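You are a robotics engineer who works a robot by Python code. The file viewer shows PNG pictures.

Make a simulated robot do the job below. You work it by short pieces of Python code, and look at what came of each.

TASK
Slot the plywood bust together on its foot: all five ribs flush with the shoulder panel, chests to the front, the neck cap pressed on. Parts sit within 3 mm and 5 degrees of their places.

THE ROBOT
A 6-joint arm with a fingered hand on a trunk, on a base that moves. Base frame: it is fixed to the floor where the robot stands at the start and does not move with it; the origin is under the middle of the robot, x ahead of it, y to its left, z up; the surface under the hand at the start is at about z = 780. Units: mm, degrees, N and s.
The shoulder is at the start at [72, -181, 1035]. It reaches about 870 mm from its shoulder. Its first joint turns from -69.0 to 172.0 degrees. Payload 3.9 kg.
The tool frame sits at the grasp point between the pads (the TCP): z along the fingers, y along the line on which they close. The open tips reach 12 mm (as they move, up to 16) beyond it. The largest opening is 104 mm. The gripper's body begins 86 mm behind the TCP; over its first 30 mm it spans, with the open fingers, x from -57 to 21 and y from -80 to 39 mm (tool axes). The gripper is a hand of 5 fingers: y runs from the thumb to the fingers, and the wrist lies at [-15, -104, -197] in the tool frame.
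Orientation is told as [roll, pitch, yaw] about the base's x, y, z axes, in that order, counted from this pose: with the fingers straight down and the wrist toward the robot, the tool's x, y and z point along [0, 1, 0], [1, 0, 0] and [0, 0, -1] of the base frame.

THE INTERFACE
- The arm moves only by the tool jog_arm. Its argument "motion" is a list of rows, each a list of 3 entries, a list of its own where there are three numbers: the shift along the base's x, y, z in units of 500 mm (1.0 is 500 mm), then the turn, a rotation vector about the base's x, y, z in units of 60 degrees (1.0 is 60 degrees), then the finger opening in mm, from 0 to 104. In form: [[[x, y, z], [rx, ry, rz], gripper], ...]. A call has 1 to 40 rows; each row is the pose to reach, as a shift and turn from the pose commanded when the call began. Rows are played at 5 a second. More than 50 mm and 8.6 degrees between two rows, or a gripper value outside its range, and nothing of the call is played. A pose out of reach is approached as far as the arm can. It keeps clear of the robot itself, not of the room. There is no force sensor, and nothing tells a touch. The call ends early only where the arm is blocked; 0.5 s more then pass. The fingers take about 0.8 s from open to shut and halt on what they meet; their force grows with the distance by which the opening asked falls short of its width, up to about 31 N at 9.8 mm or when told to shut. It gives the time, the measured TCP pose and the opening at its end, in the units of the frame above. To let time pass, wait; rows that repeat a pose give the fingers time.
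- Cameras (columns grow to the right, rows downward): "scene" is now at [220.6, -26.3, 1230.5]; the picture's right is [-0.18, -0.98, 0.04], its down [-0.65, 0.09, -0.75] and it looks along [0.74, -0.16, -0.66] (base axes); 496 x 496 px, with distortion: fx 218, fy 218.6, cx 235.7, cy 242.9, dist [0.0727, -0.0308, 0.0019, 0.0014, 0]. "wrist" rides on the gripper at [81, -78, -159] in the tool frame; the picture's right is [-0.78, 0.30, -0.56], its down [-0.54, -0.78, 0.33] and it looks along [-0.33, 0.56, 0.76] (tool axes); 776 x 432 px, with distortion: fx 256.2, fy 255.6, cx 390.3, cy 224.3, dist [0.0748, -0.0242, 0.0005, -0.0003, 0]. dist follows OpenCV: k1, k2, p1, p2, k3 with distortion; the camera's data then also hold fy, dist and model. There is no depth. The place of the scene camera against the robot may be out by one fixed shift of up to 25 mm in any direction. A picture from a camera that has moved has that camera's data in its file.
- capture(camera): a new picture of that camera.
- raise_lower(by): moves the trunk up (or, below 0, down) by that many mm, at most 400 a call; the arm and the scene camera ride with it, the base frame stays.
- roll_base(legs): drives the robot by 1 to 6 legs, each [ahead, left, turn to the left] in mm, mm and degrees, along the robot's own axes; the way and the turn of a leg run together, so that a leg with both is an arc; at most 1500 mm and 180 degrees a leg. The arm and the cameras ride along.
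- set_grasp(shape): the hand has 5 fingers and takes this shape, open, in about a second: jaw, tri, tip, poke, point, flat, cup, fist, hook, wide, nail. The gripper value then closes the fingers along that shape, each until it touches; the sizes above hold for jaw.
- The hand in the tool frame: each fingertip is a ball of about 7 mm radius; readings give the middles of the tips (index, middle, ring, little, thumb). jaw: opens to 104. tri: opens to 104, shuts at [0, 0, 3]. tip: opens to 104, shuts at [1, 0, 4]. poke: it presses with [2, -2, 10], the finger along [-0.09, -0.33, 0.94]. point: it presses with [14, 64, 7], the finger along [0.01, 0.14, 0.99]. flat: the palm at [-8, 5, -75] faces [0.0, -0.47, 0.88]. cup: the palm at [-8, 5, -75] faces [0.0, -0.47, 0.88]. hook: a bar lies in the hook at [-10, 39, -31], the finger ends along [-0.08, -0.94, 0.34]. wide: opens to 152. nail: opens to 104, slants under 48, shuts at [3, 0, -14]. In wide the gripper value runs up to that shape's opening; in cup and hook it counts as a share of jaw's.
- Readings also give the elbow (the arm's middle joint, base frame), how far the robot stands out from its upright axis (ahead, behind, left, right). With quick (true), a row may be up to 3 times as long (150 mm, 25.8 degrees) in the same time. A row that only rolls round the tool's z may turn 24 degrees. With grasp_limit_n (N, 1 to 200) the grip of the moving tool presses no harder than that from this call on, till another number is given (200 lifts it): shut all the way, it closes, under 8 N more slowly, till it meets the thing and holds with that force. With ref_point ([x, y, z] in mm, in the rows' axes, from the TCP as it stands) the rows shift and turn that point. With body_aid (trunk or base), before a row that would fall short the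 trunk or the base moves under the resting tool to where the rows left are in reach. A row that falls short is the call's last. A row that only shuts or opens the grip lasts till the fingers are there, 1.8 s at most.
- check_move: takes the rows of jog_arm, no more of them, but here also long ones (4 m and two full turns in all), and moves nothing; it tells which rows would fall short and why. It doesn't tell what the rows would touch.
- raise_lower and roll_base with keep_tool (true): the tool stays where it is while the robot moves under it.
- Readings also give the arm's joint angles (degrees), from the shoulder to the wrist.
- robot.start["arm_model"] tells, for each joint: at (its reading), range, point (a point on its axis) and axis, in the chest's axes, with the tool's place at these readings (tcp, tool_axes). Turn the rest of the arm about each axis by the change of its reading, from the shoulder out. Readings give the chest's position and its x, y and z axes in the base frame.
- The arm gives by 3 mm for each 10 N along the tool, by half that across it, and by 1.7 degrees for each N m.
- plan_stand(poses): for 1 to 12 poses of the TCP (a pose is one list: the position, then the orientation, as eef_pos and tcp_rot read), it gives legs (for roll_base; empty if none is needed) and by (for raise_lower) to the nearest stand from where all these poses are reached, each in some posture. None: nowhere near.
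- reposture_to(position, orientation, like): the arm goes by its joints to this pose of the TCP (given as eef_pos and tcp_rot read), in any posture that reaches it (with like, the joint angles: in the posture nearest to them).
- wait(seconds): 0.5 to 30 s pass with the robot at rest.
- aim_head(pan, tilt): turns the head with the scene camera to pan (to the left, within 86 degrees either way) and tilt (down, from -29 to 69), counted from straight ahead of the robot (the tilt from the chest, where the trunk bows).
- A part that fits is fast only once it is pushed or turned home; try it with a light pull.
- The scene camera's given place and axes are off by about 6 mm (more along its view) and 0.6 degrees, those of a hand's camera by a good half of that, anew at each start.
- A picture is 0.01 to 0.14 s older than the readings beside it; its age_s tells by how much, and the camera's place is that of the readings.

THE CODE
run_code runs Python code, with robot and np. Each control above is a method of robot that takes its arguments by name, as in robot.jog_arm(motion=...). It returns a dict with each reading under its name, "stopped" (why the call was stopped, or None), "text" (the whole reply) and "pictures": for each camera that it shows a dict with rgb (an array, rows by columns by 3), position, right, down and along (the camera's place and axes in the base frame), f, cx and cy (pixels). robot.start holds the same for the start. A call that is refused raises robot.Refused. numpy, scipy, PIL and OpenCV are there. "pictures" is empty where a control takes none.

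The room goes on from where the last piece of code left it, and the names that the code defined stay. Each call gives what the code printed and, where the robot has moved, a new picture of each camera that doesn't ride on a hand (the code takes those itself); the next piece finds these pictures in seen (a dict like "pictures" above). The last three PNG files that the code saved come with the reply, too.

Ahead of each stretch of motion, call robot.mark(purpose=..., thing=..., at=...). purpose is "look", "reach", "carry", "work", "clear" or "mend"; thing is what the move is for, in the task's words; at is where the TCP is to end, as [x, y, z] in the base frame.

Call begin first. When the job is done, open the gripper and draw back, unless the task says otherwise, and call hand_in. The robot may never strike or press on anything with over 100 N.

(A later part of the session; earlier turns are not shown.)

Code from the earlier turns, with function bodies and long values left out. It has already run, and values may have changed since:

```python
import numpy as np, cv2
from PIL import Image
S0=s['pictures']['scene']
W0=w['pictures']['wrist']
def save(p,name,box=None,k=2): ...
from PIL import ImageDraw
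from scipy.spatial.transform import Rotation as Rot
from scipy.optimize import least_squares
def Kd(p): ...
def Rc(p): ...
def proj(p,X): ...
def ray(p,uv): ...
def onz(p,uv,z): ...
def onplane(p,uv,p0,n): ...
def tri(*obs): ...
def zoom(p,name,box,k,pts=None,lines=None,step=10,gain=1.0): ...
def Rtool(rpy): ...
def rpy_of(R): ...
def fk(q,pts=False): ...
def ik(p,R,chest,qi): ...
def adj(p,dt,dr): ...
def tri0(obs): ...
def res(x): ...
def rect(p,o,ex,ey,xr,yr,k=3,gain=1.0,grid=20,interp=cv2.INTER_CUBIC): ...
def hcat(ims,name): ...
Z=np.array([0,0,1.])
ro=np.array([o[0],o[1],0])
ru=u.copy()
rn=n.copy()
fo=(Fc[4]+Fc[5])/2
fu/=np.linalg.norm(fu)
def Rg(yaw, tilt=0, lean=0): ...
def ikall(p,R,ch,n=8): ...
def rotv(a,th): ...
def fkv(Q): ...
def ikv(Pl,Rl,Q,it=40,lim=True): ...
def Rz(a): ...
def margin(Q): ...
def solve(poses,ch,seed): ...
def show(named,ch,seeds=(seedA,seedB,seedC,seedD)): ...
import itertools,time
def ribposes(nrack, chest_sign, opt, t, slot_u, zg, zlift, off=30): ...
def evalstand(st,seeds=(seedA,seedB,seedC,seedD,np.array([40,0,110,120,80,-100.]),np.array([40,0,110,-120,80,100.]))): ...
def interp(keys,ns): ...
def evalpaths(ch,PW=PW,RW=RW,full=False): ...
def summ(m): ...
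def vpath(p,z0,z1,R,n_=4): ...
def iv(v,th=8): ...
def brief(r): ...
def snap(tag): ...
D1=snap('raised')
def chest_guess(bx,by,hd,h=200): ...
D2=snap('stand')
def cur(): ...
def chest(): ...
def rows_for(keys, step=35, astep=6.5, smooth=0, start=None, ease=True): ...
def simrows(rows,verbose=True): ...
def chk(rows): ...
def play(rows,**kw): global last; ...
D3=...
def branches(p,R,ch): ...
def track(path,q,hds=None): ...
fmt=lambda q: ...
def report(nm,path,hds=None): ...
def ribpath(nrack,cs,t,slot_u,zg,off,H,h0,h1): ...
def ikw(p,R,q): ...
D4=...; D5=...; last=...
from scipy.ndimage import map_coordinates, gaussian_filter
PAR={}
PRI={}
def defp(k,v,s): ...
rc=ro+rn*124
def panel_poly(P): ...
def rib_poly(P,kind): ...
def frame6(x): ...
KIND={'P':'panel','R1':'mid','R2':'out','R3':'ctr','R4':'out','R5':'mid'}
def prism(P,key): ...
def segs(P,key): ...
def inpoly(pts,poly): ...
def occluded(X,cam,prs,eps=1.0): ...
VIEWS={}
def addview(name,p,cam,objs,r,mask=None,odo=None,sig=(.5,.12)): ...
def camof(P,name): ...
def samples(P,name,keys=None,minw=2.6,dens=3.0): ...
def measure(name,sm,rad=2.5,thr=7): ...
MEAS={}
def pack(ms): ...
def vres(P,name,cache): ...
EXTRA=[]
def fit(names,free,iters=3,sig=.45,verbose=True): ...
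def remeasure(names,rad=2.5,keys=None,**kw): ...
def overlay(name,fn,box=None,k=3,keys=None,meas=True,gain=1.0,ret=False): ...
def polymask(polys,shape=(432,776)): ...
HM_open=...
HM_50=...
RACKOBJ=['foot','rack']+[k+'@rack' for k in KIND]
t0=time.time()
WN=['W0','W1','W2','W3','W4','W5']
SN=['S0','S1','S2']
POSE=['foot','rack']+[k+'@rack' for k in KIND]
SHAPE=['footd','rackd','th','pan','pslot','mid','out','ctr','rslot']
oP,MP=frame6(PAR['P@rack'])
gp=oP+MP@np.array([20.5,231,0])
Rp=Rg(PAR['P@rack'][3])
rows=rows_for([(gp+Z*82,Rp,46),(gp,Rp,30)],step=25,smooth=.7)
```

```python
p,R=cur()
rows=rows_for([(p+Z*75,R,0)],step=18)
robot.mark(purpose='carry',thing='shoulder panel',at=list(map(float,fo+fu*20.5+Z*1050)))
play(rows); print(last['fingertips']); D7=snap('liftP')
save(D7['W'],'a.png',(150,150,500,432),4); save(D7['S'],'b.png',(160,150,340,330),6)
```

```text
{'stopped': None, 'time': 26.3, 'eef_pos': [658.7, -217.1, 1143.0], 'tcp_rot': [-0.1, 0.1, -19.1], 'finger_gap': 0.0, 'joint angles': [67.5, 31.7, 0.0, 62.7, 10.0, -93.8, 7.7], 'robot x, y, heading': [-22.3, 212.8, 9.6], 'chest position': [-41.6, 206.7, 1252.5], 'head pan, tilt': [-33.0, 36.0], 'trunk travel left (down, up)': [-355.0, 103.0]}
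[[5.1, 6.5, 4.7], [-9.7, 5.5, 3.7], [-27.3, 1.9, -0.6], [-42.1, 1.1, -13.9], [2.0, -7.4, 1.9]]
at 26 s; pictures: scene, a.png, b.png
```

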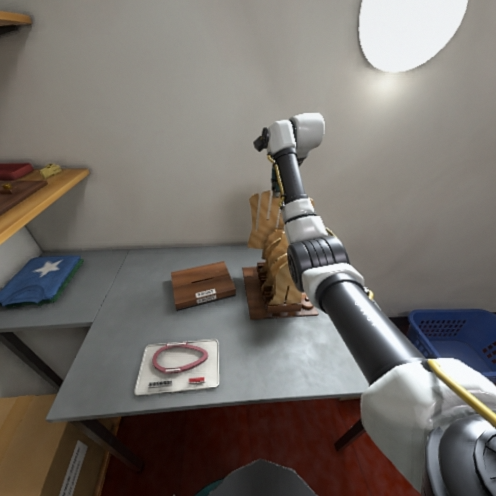

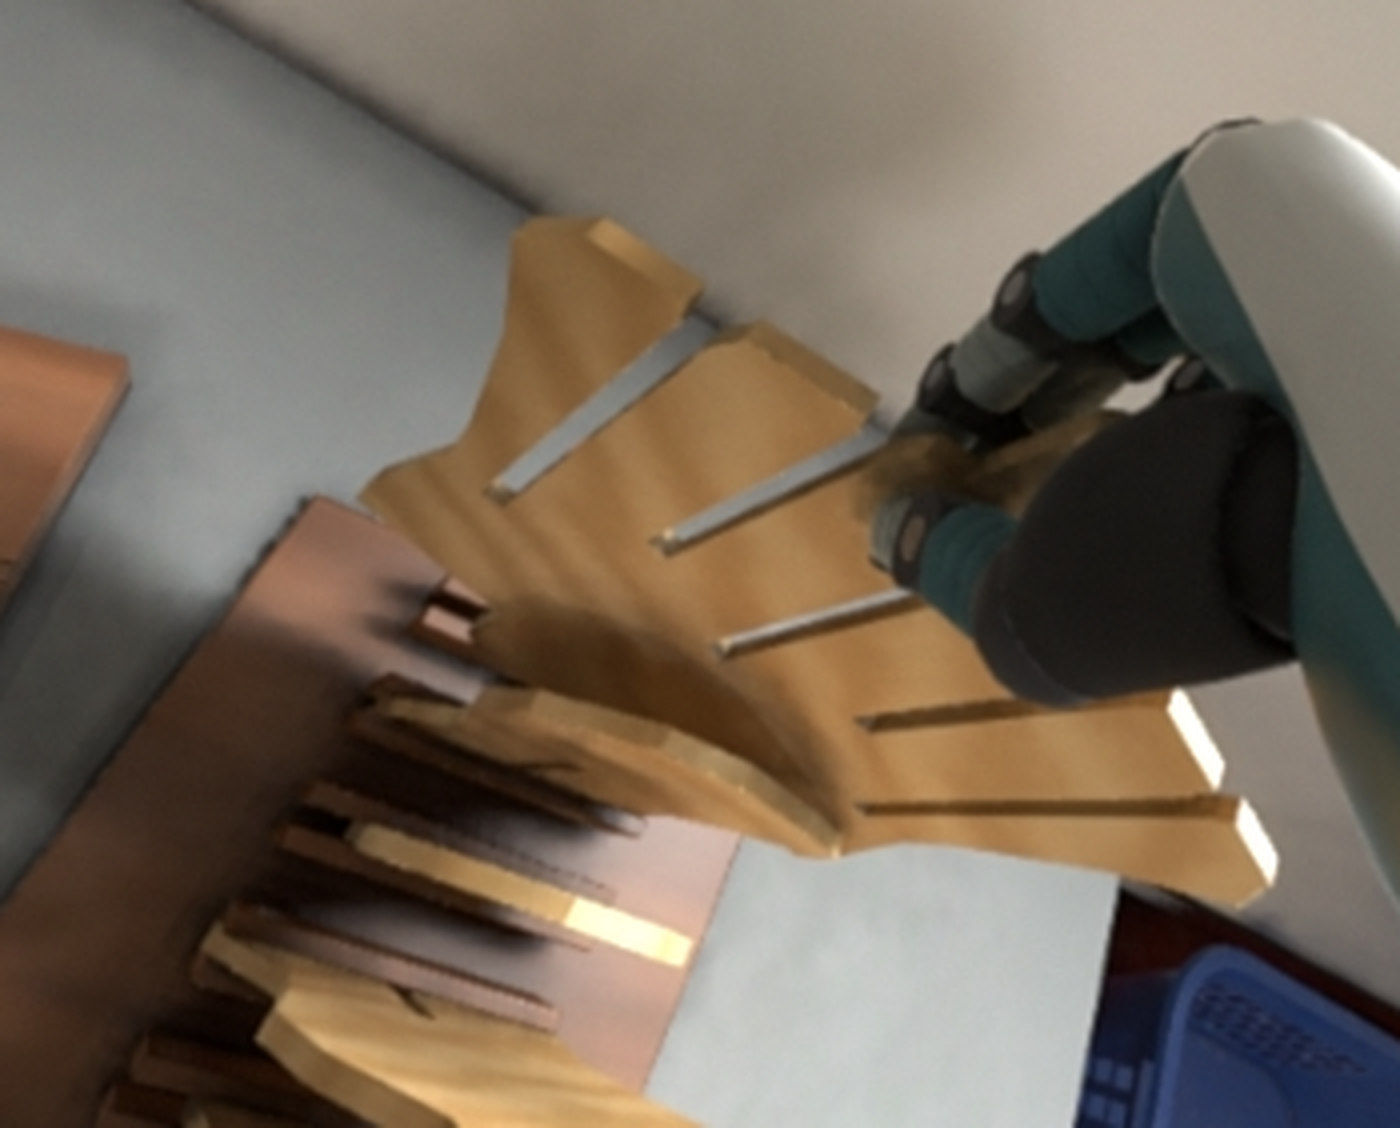

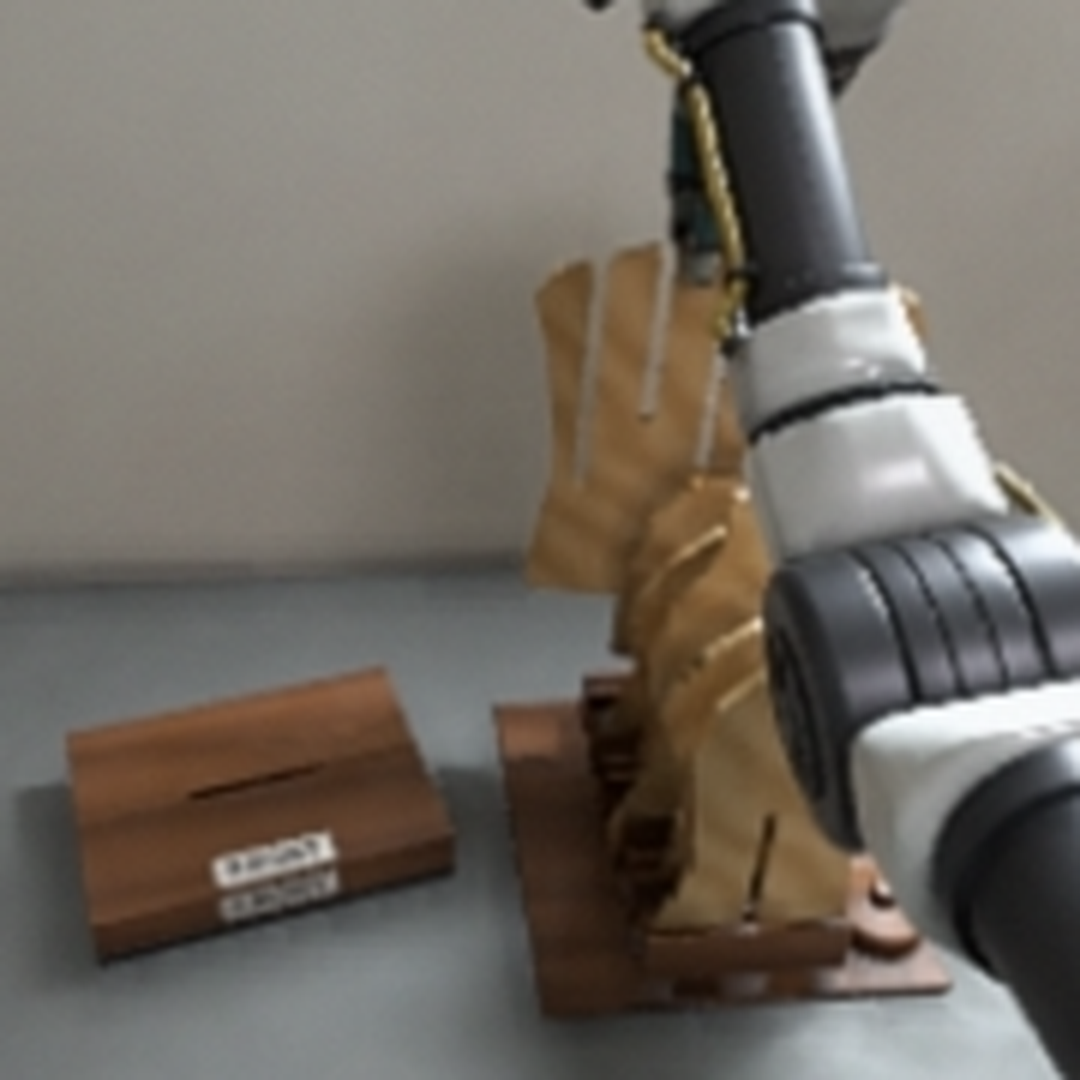

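```python
def pnp(key,view,pts,x0,sig=(10,10,10,10,10,5)):
    c=camof(PAR,view); L=np.array([p for p,_ in pts],float); U=np.array([u for _,u in pts],float); x0=np.array(x0,float)
    def f(x):
        o_,M=frame6(x); return np.r_[(proj(c,L@M.T+o_)-U).ravel(),(x-x0)/np.array(sig)]
    r=least_squares(f,x0); defp(key,r.x,[5,5,5,5,5,3]); print(key,r.x.round(2),np.abs(r.fun[:-6]).max().round(1))
RIBS=[k+'@rack' for k in KIND if k!='P']
HM_shut=polymask([[(364,266),(378,238),(398,214),(450,175),(480,172),(776,290),(776,432),(535,432),(474,320),(412,330),(390,310),(364,292)]])
addview('W7',D7['W'],'W',['foot','rack','P@7']+RIBS,D7['r'],HM_shut)
addview('S7',D7['S'],'S',['foot','rack','P@7']+RIBS,D7['r'],polymask([[(270,150),(496,150),(496,496),(340,330),(286,280),(284,225),(270,195)]],(496,496)))
pnp('P@7','W7',[((99.3,0,-3),(239,273.8)),((97,216.7,-3),(296.5,209)),((72,78,-3),(272.8,273.3)),((36,129,-3),(314,286.5)),((0,101,-3),(329,312.8)),((-36,129,-3),(365,330.3)),((-72,78,-3),(364,352)),((-97,216.7,-3),(465,369.5))],PAR['P@rack']+[0,0,73,-8,0,0])
PAR['tab'][1]=36
for rad in (2.5,1.5):
    remeasure(['W7','S7'],rad); fit(['W7','S7'],['P@7','v_W7','v_S7'],2)
print(PAR['P@7'].round(2),fit.sd['P@7'].round(2),PAR['v_W7'].round(2))
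def inhand(key,r):
    o_,M=frame6(PAR[key]); p=np.array(r['eef_pos']); R=Rtool(r['tcp_rot']); return R.T@(o_-p),R.T@M
print(*[np.round(a,3) for a in inhand('P@7',D7['r'])])
overlay('W7','a.png',(200,170,500,432),4.5); overlay('S7','b.png',(230,170,330,330),7)
```

```text
P@7 [ 639.74 -222.95  910.05  -32.15    2.6     0.56] 1.0
{'W7': (773, 0.23), 'S7': (144, 0.16)}
{'W7': (772, 0.24), 'S7': (146, 0.17)}
[ 639.19 -223.01  911.91  -31.87    2.73    0.65] [0.13 0.21 0.29 0.04 0.06 0.07] [ 0.65 -0.07 -0.32 -0.04 -0.11  0.1 ]
[-11.562 -16.1   231.134] [[ 0.975 -0.023 -0.22 ]
 [ 0.221  0.042  0.974]
 [-0.013 -0.999  0.046]]
at 26 s; pictures: a.png, b.png
```

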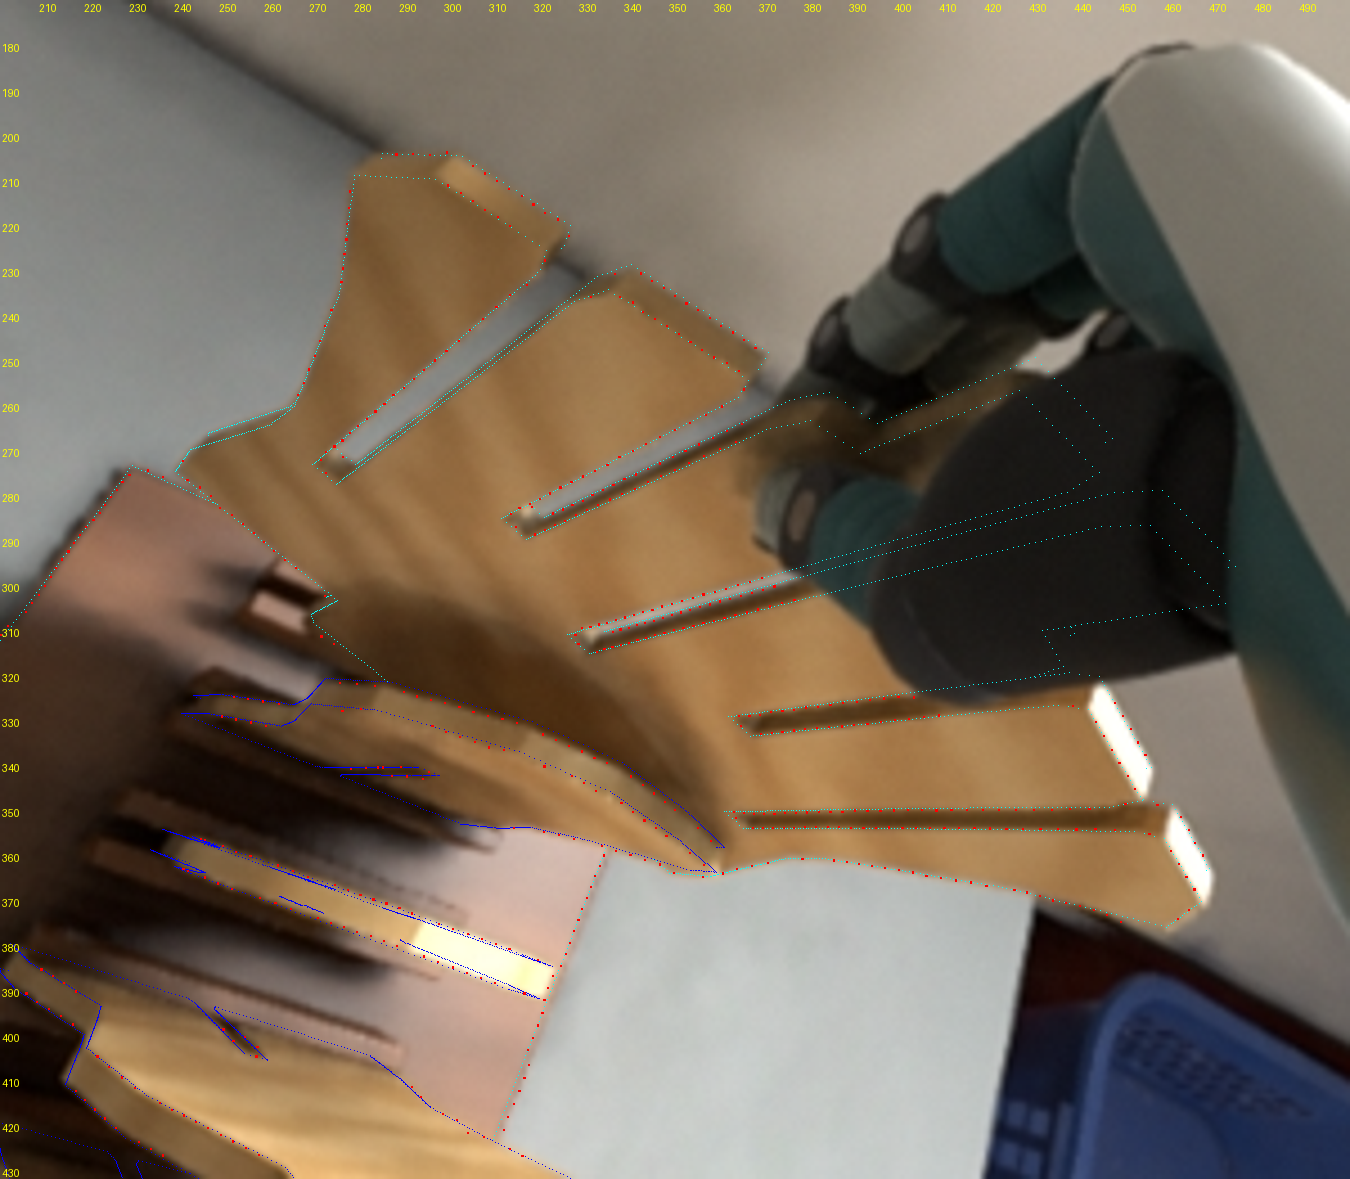

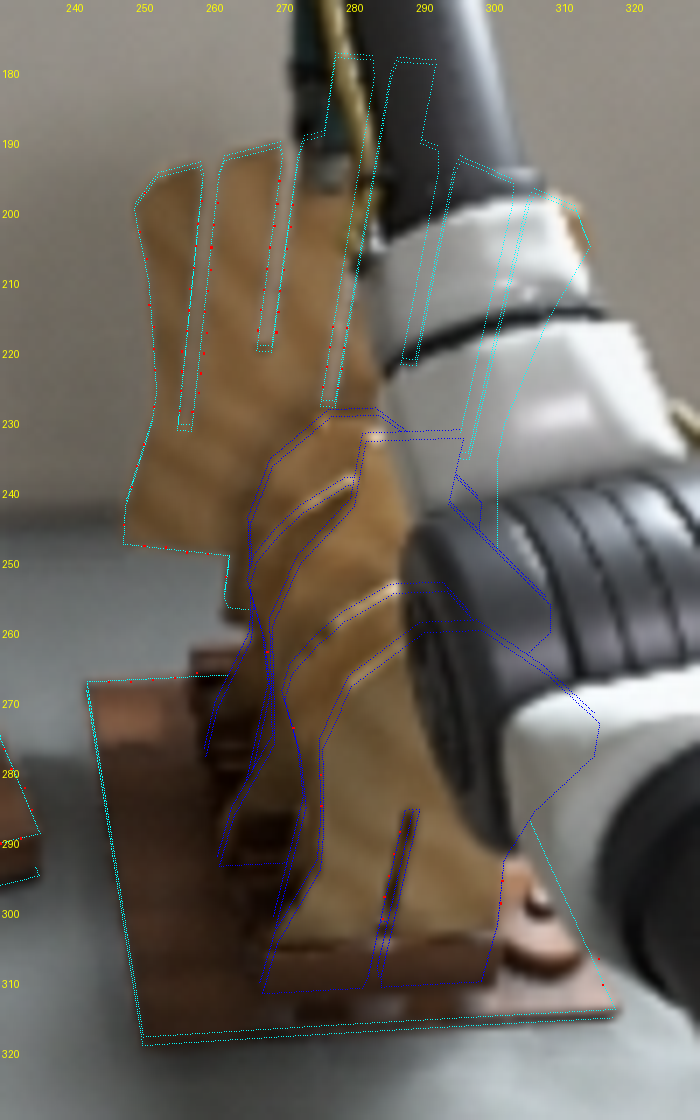

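```python
def toolfor(ih,x):
    o_,M=frame6(x); R=M@ih[1].T; return o_-R@ih[0],R
ih=inhand('P@7',D7['r'])
F=PAR['foot'].copy()
def footpt(u_,n_,z_): 
    F=PAR['foot']; return np.r_[F[:2],F[3]]+Rz(F[2])@np.array([n_,u_,z_])
k1=toolfor(ih,np.r_[ro+rn*232+ru*10+Z*915,-20,0,0])
k2=toolfor(ih,np.r_[ro+rn*226+ru*150+Z*915,-12,0,0])
k3=toolfor(ih,np.r_[footpt(0,0,65),F[2],0,0])
rows=rows_for([k1+(0,),k2+(0,),k3+(0,)],step=26,astep=4,smooth=.8)
if chk(rows):
    play(rows); print(last['fingertips']); D8=snap('hoverP')
    def carry(key,ih,r):
        p=np.array(r['eef_pos']); R=Rtool(r['tcp_rot']); o_=p+R@ih[0]; M=R@ih[1]
        yaw=np.degrees(np.arctan2(M[1,2],M[0,2])); E=Rot.from_matrix((Rz(yaw)@np.array([[0,0,1],[1,0,0],[0,1,0.]])).T@M).as_rotvec(degrees=True)
        rr=least_squares(lambda a:(frame6(np.r_[o_,a])[1]-M).ravel(),[yaw,E[0],E[2]]); defp(key,np.r_[o_,rr.x],[5,5,5,5,5,3])
    carry('P@8',ih,last); print(PAR['P@8'])
    addview('W8',D8['W'],'W',['foot','rack','P@8']+RIBS,D8['r'],HM_shut); addview('S8',D8['S'],'S',['foot','rack','P@8']+RIBS,D8['r'])
    overlay('W8','a.png',(190,170,490,432),4.5); overlay('S8','b.png',(150,170,330,330),6)
```

```text
rows 17 min margin 20.8 max dq 3.5 err 0.0 end [ 63.   3.  72.  -0. -94.   0.]
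every row is in reach
{'stopped': None, 'time': 30.2, 'eef_pos': [681.7, 75.6, 1114.2], 'tcp_rot': [-1.2, -2.6, 7.2], 'finger_gap': 0.0, 'joint angles': [62.5, 2.3, 0.0, 74.0, -0.6, -95.1, 0.3], 'robot x, y, heading': [-22.3, 212.8, 9.5], 'chest position': [-40.9, 207.4, 1251.7], 'head pan, tilt': [-33.0, 36.0], 'trunk travel left (down, up)': [-355.0, 103.0]}
[[5.1, 6.5, 4.7], [-12.3, 4.7, 4.2], [-26.6, 2.2, 0.1], [-42.1, 1.1, -13.9], [-0.2, -7.7, 1.8]]
[678.18805383  58.62569109 882.86587242  -5.57173438  -0.14228599   0.16934164]
at 30 s; pictures: scene, a.png, b.png
```

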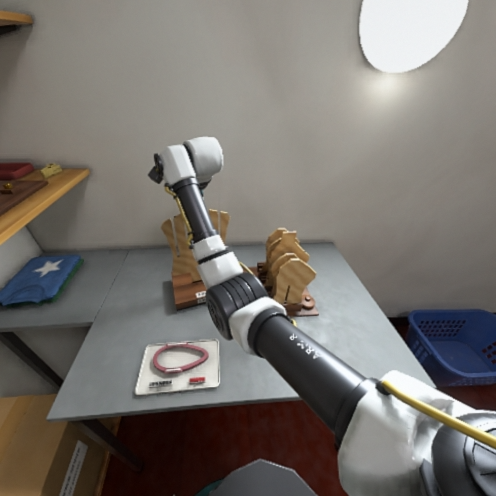

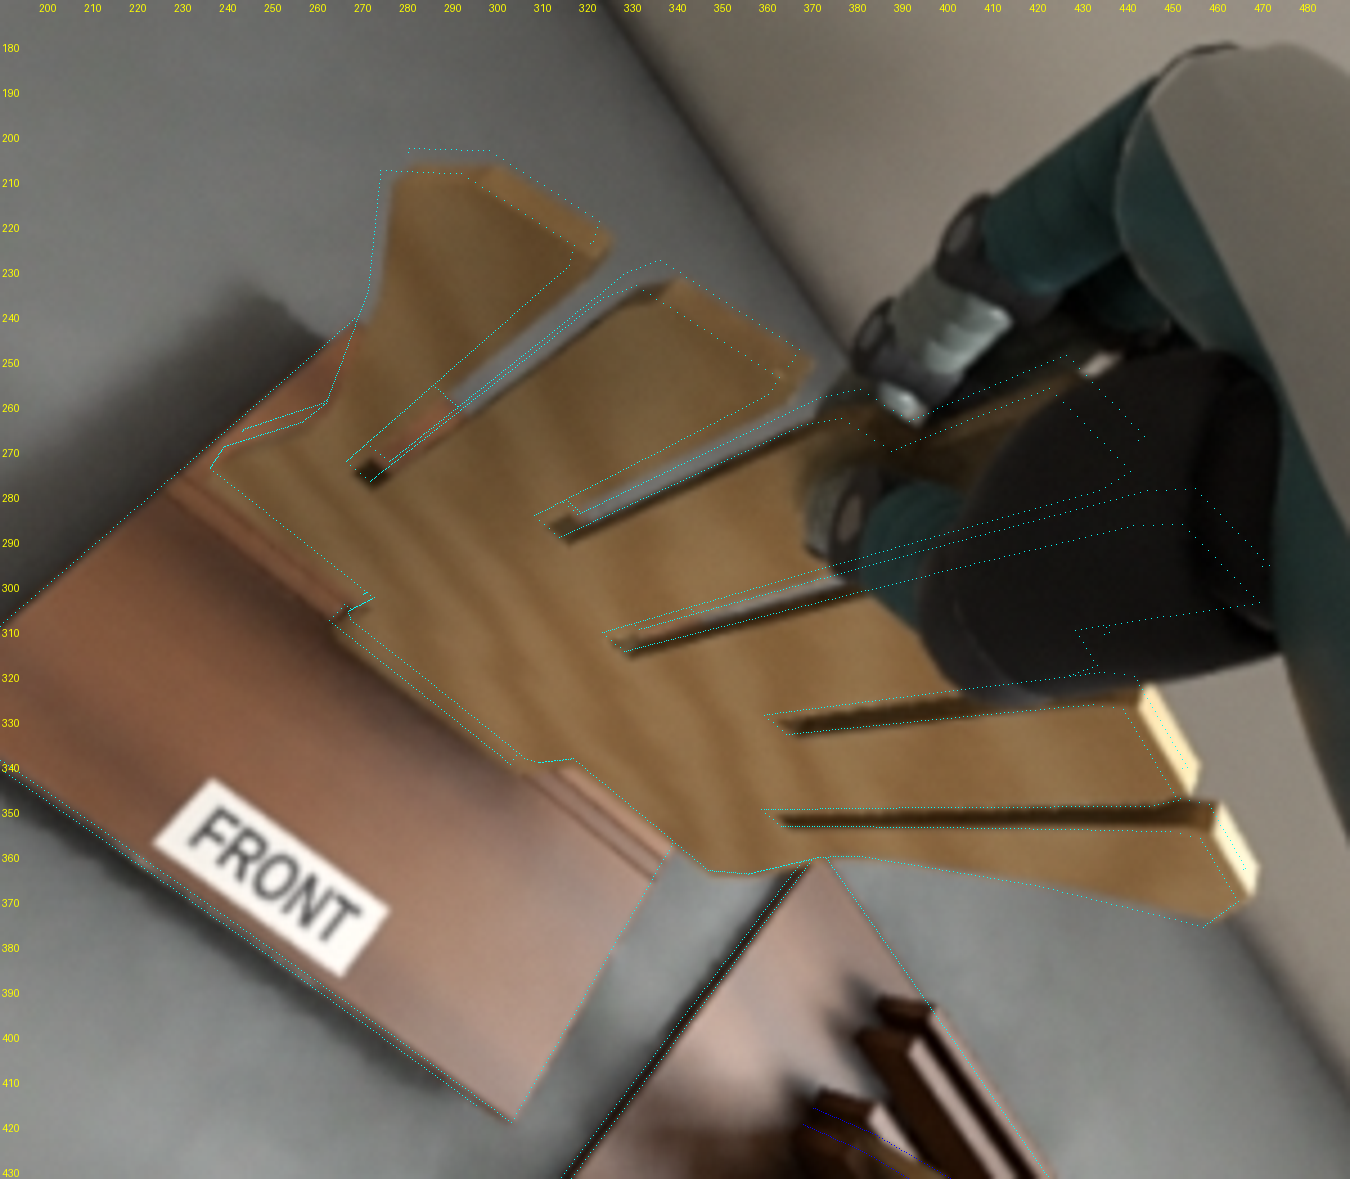

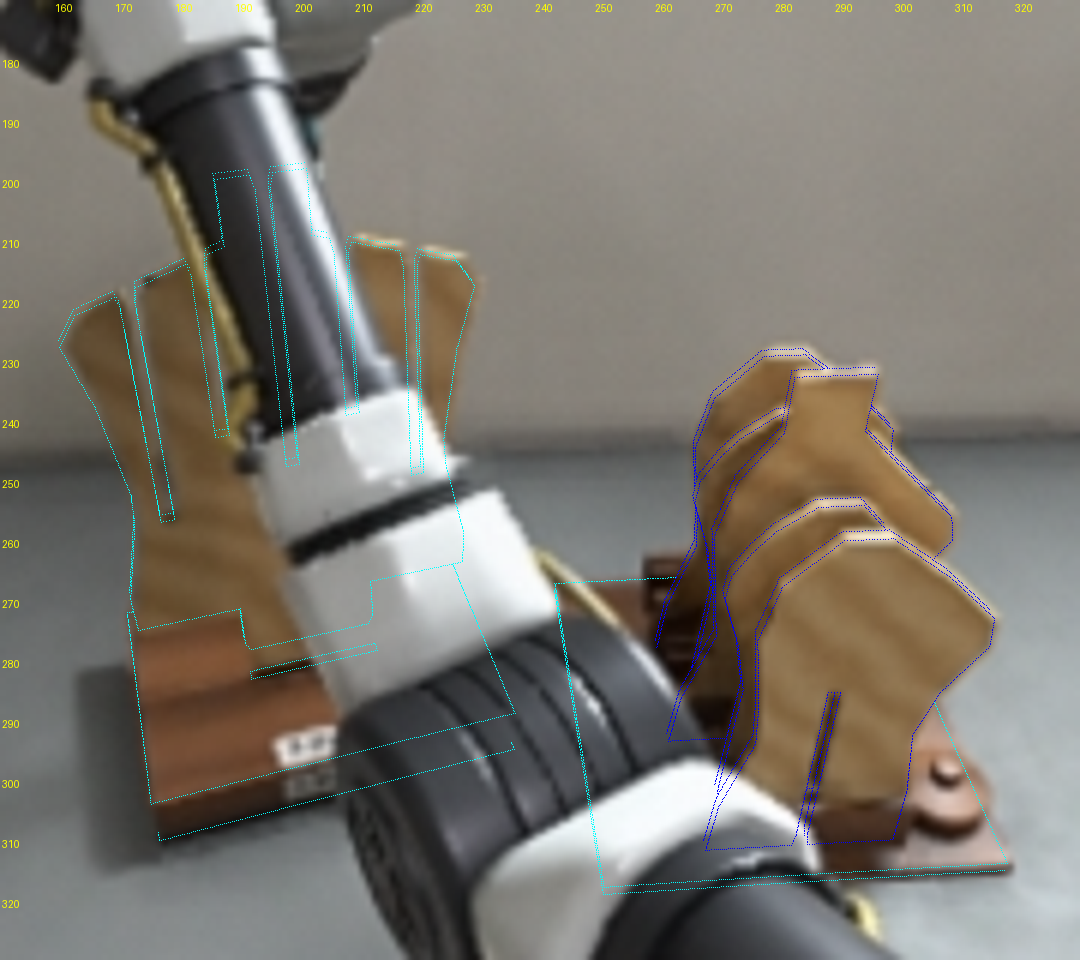

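```python
defp('tab',[39,50,2],[2,3,2])
VIEWS['S8']['mask']=polymask([[(160,140),(200,140),(218,228),(245,262),(290,300),(330,340),(210,340),(190,260),(182,220)]],(496,496))
pnp('P@8','W8',[((99.3,0,-3),(238.5,274.8)),((97,216.7,-3),(296,212)),((72,78,-3),(271,275.5)),((36,129,-3),(313.5,287.5)),((0,101,-3),(328,313.5)),((-36,129,-3),(364.5,331)),((-72,78,-3),(363,352)),((-97,216.7,-3),(465.3,369.5))],PAR['P@8'])
for rad in (2.5,1.5):
    remeasure(['W8','S8'],rad); fit(['W8','S8'],['P@8','v_W8','v_S8','tab'],2)
ALLV=WN+SN+['W7','S7','W8','S8']
defp('R5@b',PAR['R5@rack'],[3,3,1,2,2,.4])
for v in ('W7','S7','W8','S8'): VIEWS[v]['objs']=[k for k in VIEWS[v]['objs'] if k!='R5@rack']
remeasure(['W7','S7','W8','S8'],1.5)
fit(ALLV,['mW','mS','shS','odo0','P@7','P@8','tab']+POSE+SHAPE+['v_'+n for n in ALLV],1)
for k in ('mW','foot','footd','P@8','tab','v_W8','v_W7','pslot','th'): print(k,PAR[k].round(2),fit.sd[k].round(2))
def relfoot(key,loc):
    o_,M=frame6(PAR[key]); F=PAR['foot']; v=Rz(F[2]).T@(o_+M@np.array(loc,float)-np.r_[F[:2],F[3]]); return v.round(2)
print('tab bottom n,u,z',relfoot('P@8',[0,-PAR['tab'][1],0]),relfoot('P@8',[40,-PAR['tab'][1],0]),relfoot('P@8',[-40,-PAR['tab'][1],0]))
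overlay('W8','a.png',(225,260,365,375),9,gain=1.3); zoom(D8['W'],'b.png',(245,285,335,355),14,gain=1.3); overlay('S8','c.png',(165,250,215,300),16)
```

```text
P@8 [679.06  55.52 880.77  -5.24  -0.08   0.28] 0.8
{'W8': (442, 0.25), 'S8': (99, 0.14)}
{'W8': (453, 0.23), 'S8': (95, 0.13)}
{'W0': (673, 0.19), 'W1': (406, 0.12), 'W2': (277, 0.17), 'W3': (614, 0.14), 'W4': (689, 0.17), 'W5': (655, 0.14), 'S0': (327, 0.13), 'S1': (263, 0.16), 'S2': (161, 0.15), 'W7': (714, 0.17), 'S7': (151, 0.14), 'W8': (452, 0.19), 'S8': (95, 0.12)}
mW [ 0.46  1.7  -0.19 -0.2  -0.25  0.04] [1.13 1.16 1.28 0.1  0.08 0.11]
foot [680.29  56.27  -5.5  818.88] [1.3  1.2  0.14 1.3 ]
footd [109.48  79.78  40.45   3.38] [0.18 0.14 0.22 0.04]
P@8 [677.43  56.2  882.03  -4.39   0.78   0.4 ] [1.18 1.2  1.34 0.15 0.12 0.1 ]
tab [39.99 48.86  2.  ] [0.67 0.84 2.  ]
v_W8 [-0.05 -0.27  0.06 -0.11 -0.02  0.  ] [0.45 0.45 0.45 0.08 0.09 0.08]
v_W7 [ 0.51  0.22 -0.08 -0.01 -0.07  0.05] [0.38 0.35 0.32 0.06 0.06 0.05]
pslot [ 35.91   3.56   5.81   6.48  78.77 129.79 100.9 ] [0.06 0.03 0.6  2.24 0.72 0.65 0.92]
th [6.27] [0.03]
tab bottom n,u,z [-3.52 -0.02 14.3 ] [-4.3  39.98 14.58] [ -2.75 -40.01  14.02]
at 30 s; pictures: a.png, b.png, c.png
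```

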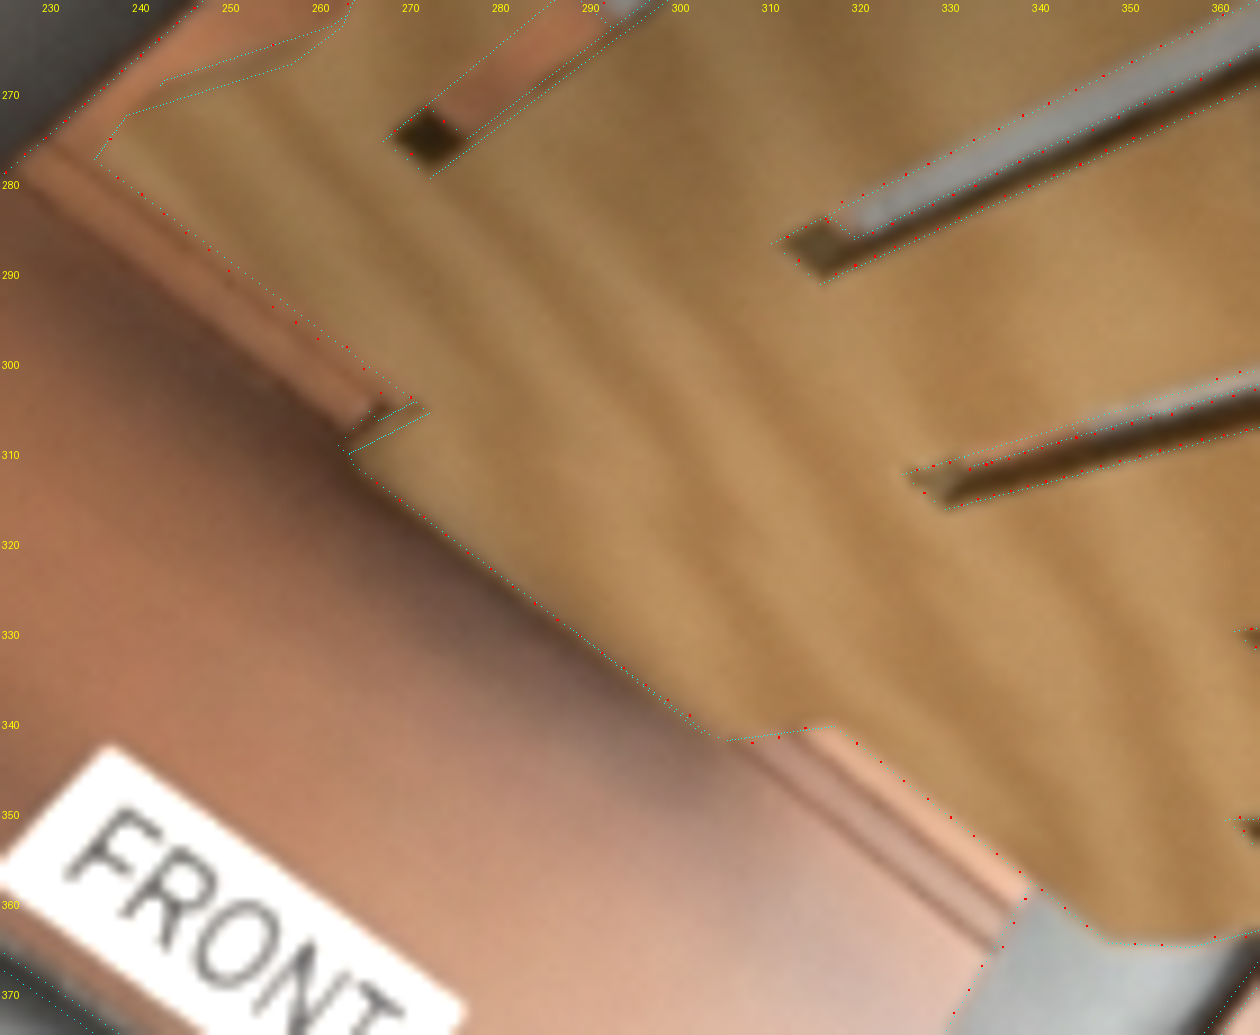

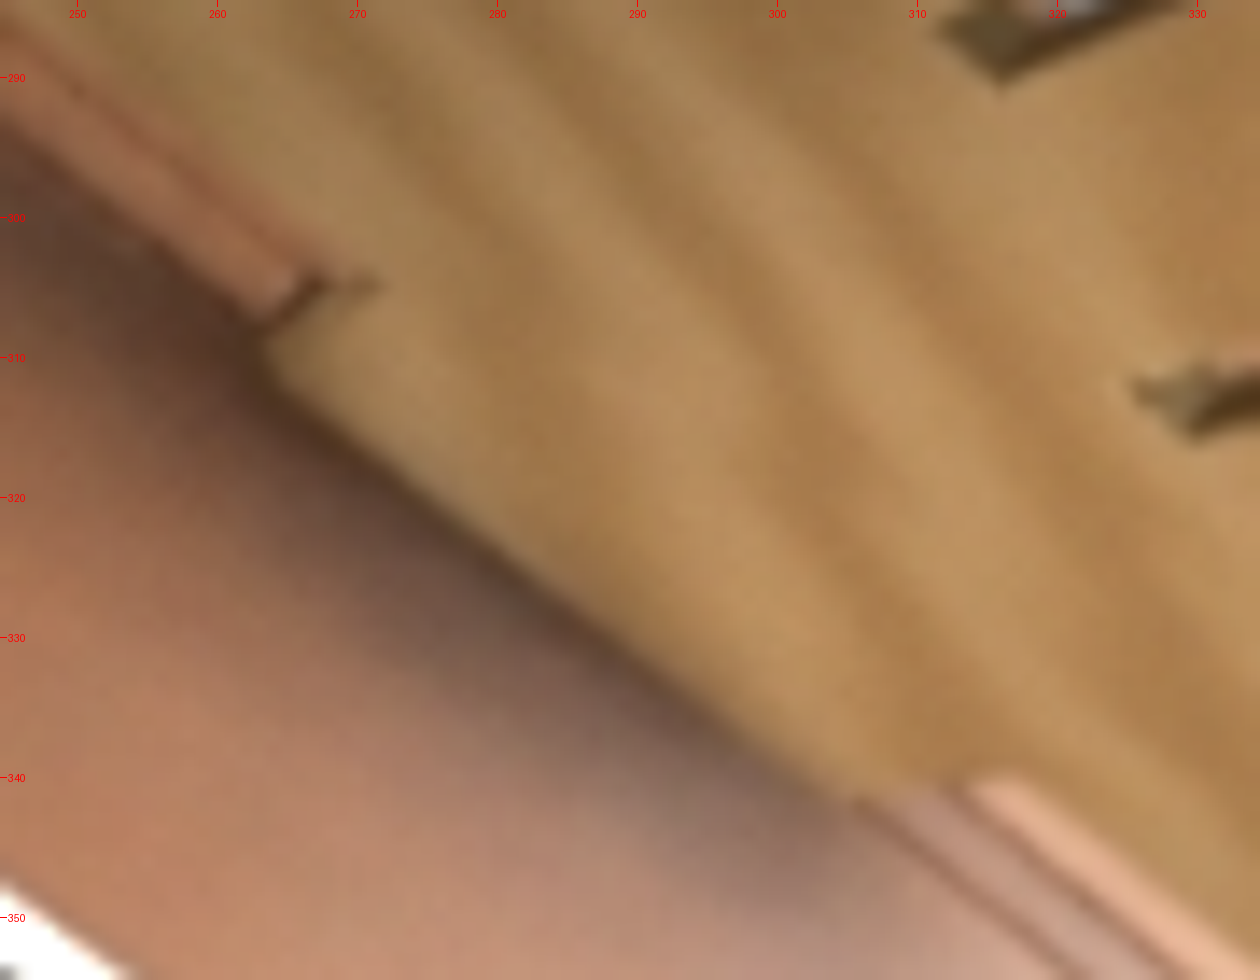

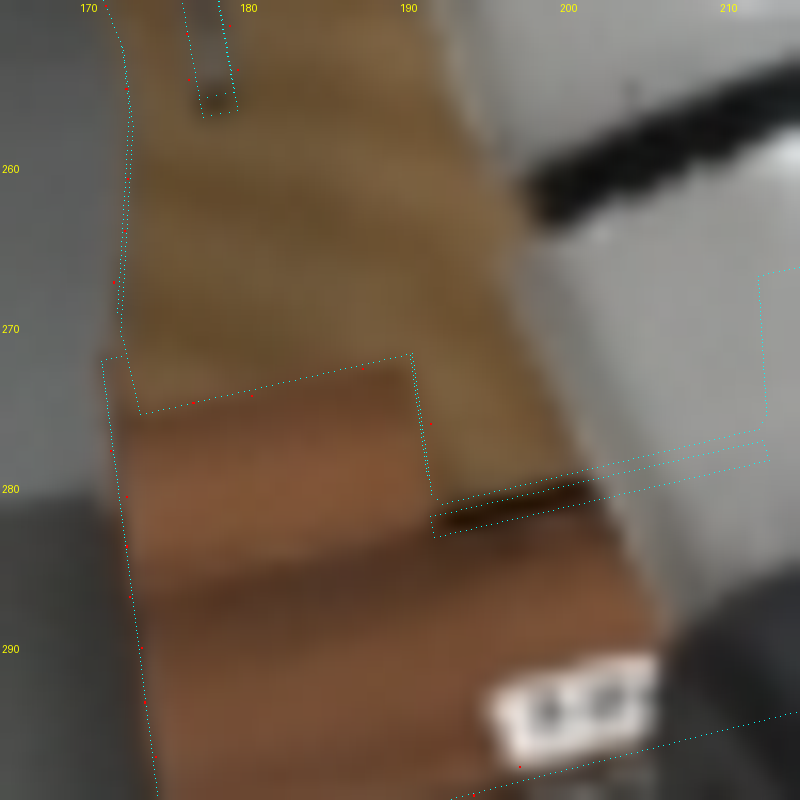

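```python
def move_obj(key,xdes):
    # tool pose that brings object 'key' to xdes
    return toolfor(inhand(key,last),xdes)
def newview(n_,D,objs,hm,smask=None,scene=True):
    addview('W%d'%n_,D['W'],'W',objs,D['r'],hm,sig=(.6,.15))
    if scene: addview('S%d'%n_,D['S'],'S',objs,D['r'],smask,sig=(.6,.15))
def incam(key,view):
    c=camof(PAR,view); R=Rc(c); o_,M=frame6(PAR[key]); return R@(o_-c['position']),R@M
def pose6(o_,M):
    yaw=np.degrees(np.arctan2(M[1,2],M[0,2])); rr=least_squares(lambda a:(frame6(np.r_[o_,a])[1]-M).ravel(),[yaw,0,0]); return np.r_[o_,rr.x]
def fromcam(key,ic,view,sig=(4,4,4,3,3,2)):
    c=camof(PAR,view); R=Rc(c); defp(key,pose6(c['position']+R.T@ic[0],R.T@ic[1]),sig)
F=PAR['foot']; TL=PAR['tab'][1]
ic=incam('P@8','W8')
rows=rows_for([move_obj('P@8',np.r_[footpt(0,0,TL+5),F[2],0,0])+(0,)],step=5)
play(rows); D9=snap('hover2')
RIBS4=[k for k in RIBS if k!='R5@rack']
newview(9,D9,['foot','rack','P@9']+RIBS4,HM_shut,VIEWS['S8']['mask']); fromcam('P@9',ic,'W9')
for rad in (2,1.5):
    remeasure(['W9','S9'],rad); fit(['W9','S9'],['P@9','v_W9','v_S9'],2)
print(PAR['P@9'].round(2),PAR['v_W9'].round(2))
print('tab bottom n,u,z',relfoot('P@9',[0,-TL,0]),relfoot('P@9',[40,-TL,0]),relfoot('P@9',[-40,-TL,0]))
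overlay('W9','a.png',(225,260,365,375),9,gain=1.3); zoom(D9['W'],'b.png',(245,285,335,355),14,gain=1.3)
```

```text
{'stopped': None, 'time': 31.1, 'eef_pos': [683.4, 77.8, 1106.5], 'tcp_rot': [-1.9, -3.1, 6.1], 'finger_gap': 0.0, 'joint angles': [61.2, 1.5, 0.0, 74.1, -2.5, -93.5, 0.8], 'robot x, y, heading': [-22.3, 212.8, 9.6], 'chest position': [-41.0, 207.4, 1251.7], 'head pan, tilt': [-33.0, 36.0], 'trunk travel left (down, up)': [-355.0, 103.0]}
{'W9': (468, 0.23), 'S9': (97, 0.13)}
{'W9': (481, 0.22), 'S9': (96, 0.15)}
[681.86  57.02 873.86  -4.99  -0.14   0.06] [-0.44  0.3   0.53 -0.16  0.07  0.17]
tab bottom n,u,z [1.6  0.94 6.13] [ 1.24 40.94  6.17] [  1.96 -39.06   6.09]
at 31 s; pictures: scene, a.png, b.png
```

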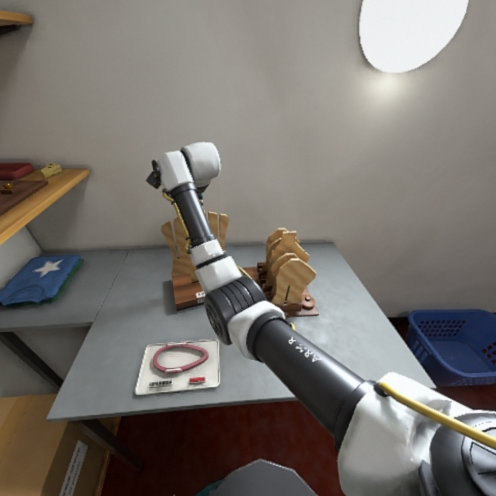

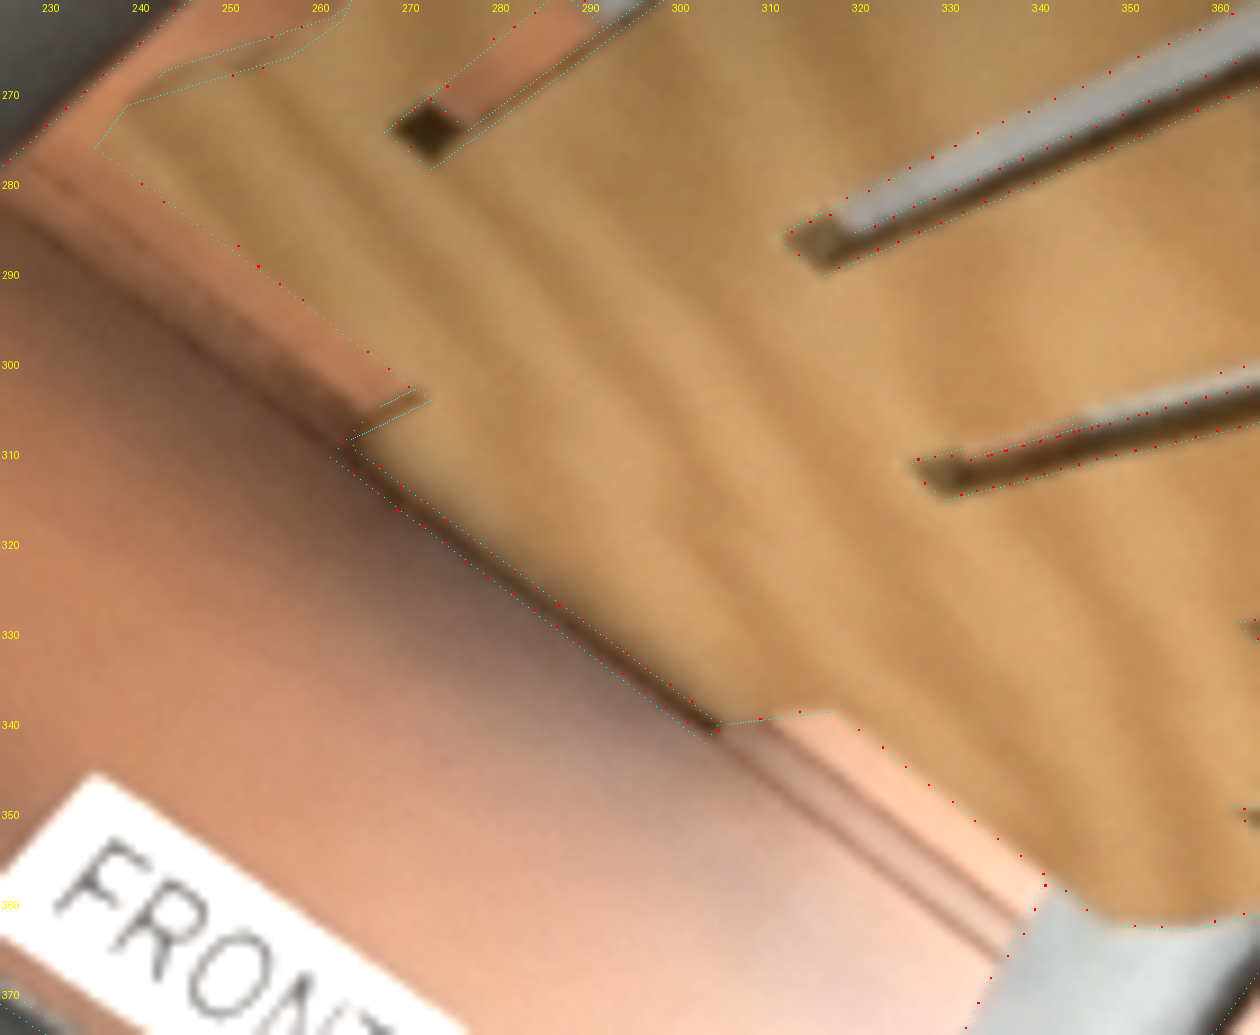

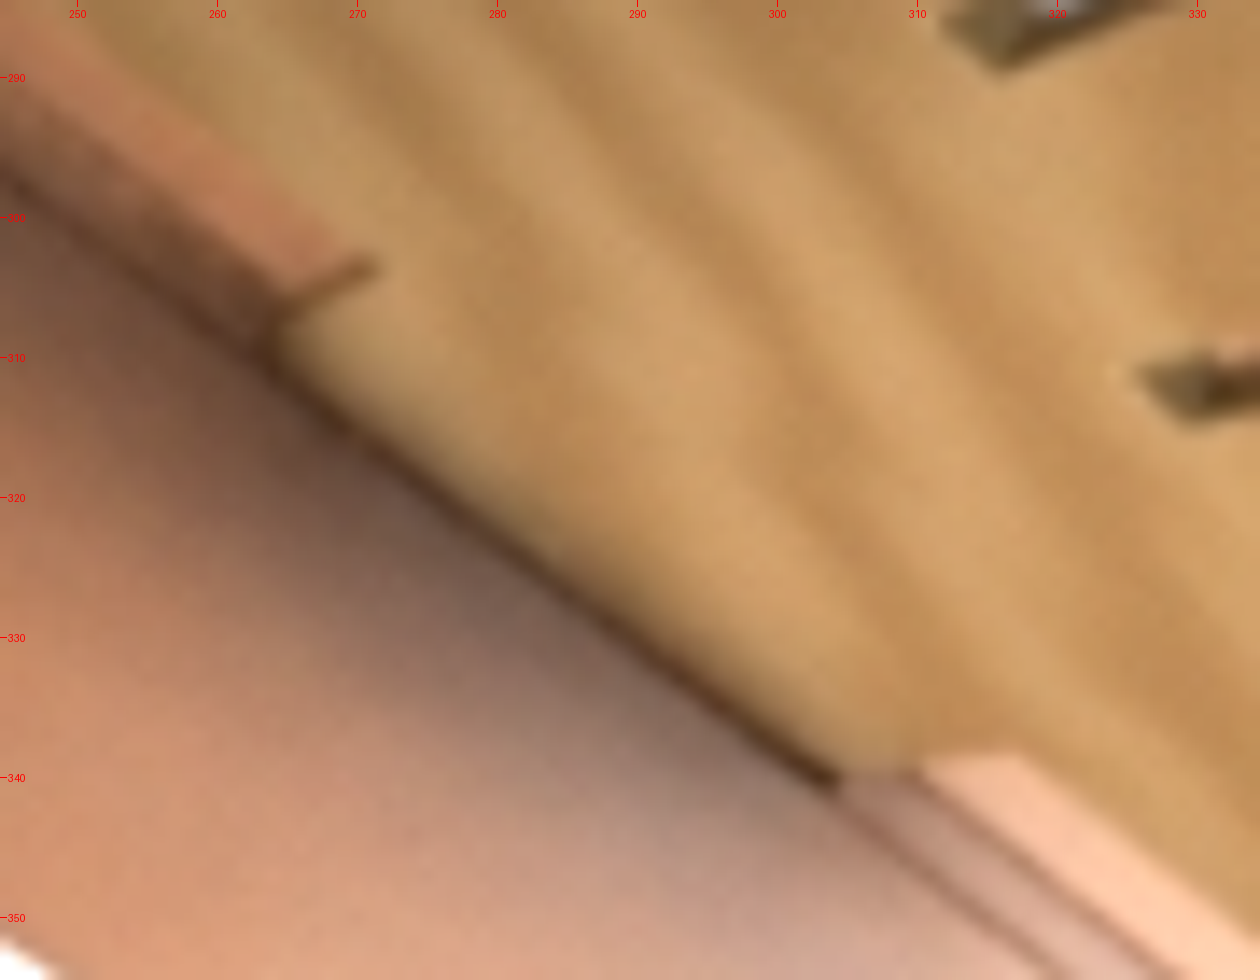

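```python
def rel(dp,drot=None,pivot=None):
    p,R=cur()
    if drot is None: return p+np.array(dp),R
    M=Rot.from_rotvec(np.radians(drot)).as_matrix(); pv=p if pivot is None else np.array(pivot)
    return pv+M@(p-pv)+np.array(dp),M@R
def fvec(n_,u_,z_): return Rz(PAR['foot'][2])@np.array([n_,u_,z_],float)
ic=incam('P@9','W9'); pv=PAR['P@9'][:3]
a=rel(fvec(-1.5,-.9,-2.5),[0,0,-.4],pv); b=rel(fvec(-1.5,-.9,-10),[0,0,-.4],pv)
rows=rows_for([a+(0,),b+(0,)],step=2.6,ease=False)
play(rows); print(last['fingertips']); D10=snap('enter')
newview(10,D10,['foot','rack','P@10']+RIBS4,HM_shut,VIEWS['S8']['mask']); fromcam('P@10',ic,'W10')
for rad in (2.5,1.5):
    remeasure(['W10','S10'],rad); fit(['W10','S10'],['P@10','v_W10','v_S10'],2)
print(PAR['P@10'].round(2),PAR['v_W10'].round(2))
print('tab bottom n,u,z',relfoot('P@10',[0,-TL,0]),relfoot('P@10',[40,-TL,0]),relfoot('P@10',[-40,-TL,0]))
print(ic[0].round(1),incam('P@10','W10')[0].round(1))
overlay('W10','a.png',(225,190,485,385),5,gain=1.3); zoom(D10['W'],'b.png',(245,285,335,355),14,gain=1.3)
```

```text
{'stopped': None, 'time': 32.4, 'eef_pos': [682.9, 76.0, 1100.5], 'tcp_rot': [-1.9, -3.5, 5.8], 'finger_gap': 0.0, 'joint angles': [60.3, 1.6, 0.0, 74.7, -2.7, -92.9, 1.3], 'robot x, y, heading': [-22.3, 212.9, 9.6], 'chest position': [-43.4, 209.2, 1251.8], 'head pan, tilt': [-33.0, 36.0], 'trunk travel left (down, up)': [-355.0, 103.0]}
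[[5.1, 6.5, 4.7], [-12.3, 4.7, 4.2], [-26.6, 2.2, 0.1], [-42.1, 1.1, -13.9], [-0.2, -7.7, 1.8]]
{'W10': (488, 0.24), 'S10': (96, 0.14)}
{'W10': (460, 0.23), 'S10': (91, 0.13)}
[680.14  56.34 869.5   -5.76  -0.17  -0.04] [ 0.01 -0.22  0.22 -0.17 -0.07  0.07]
tab bottom n,u,z [-0.01  0.02  1.76] [ 0.17 40.02  1.74] [ -0.19 -39.98   1.79]
[-129.4  132.6  362.3] [-129.1  134.3  360.9]
at 32 s; pictures: scene, a.png, b.png
```

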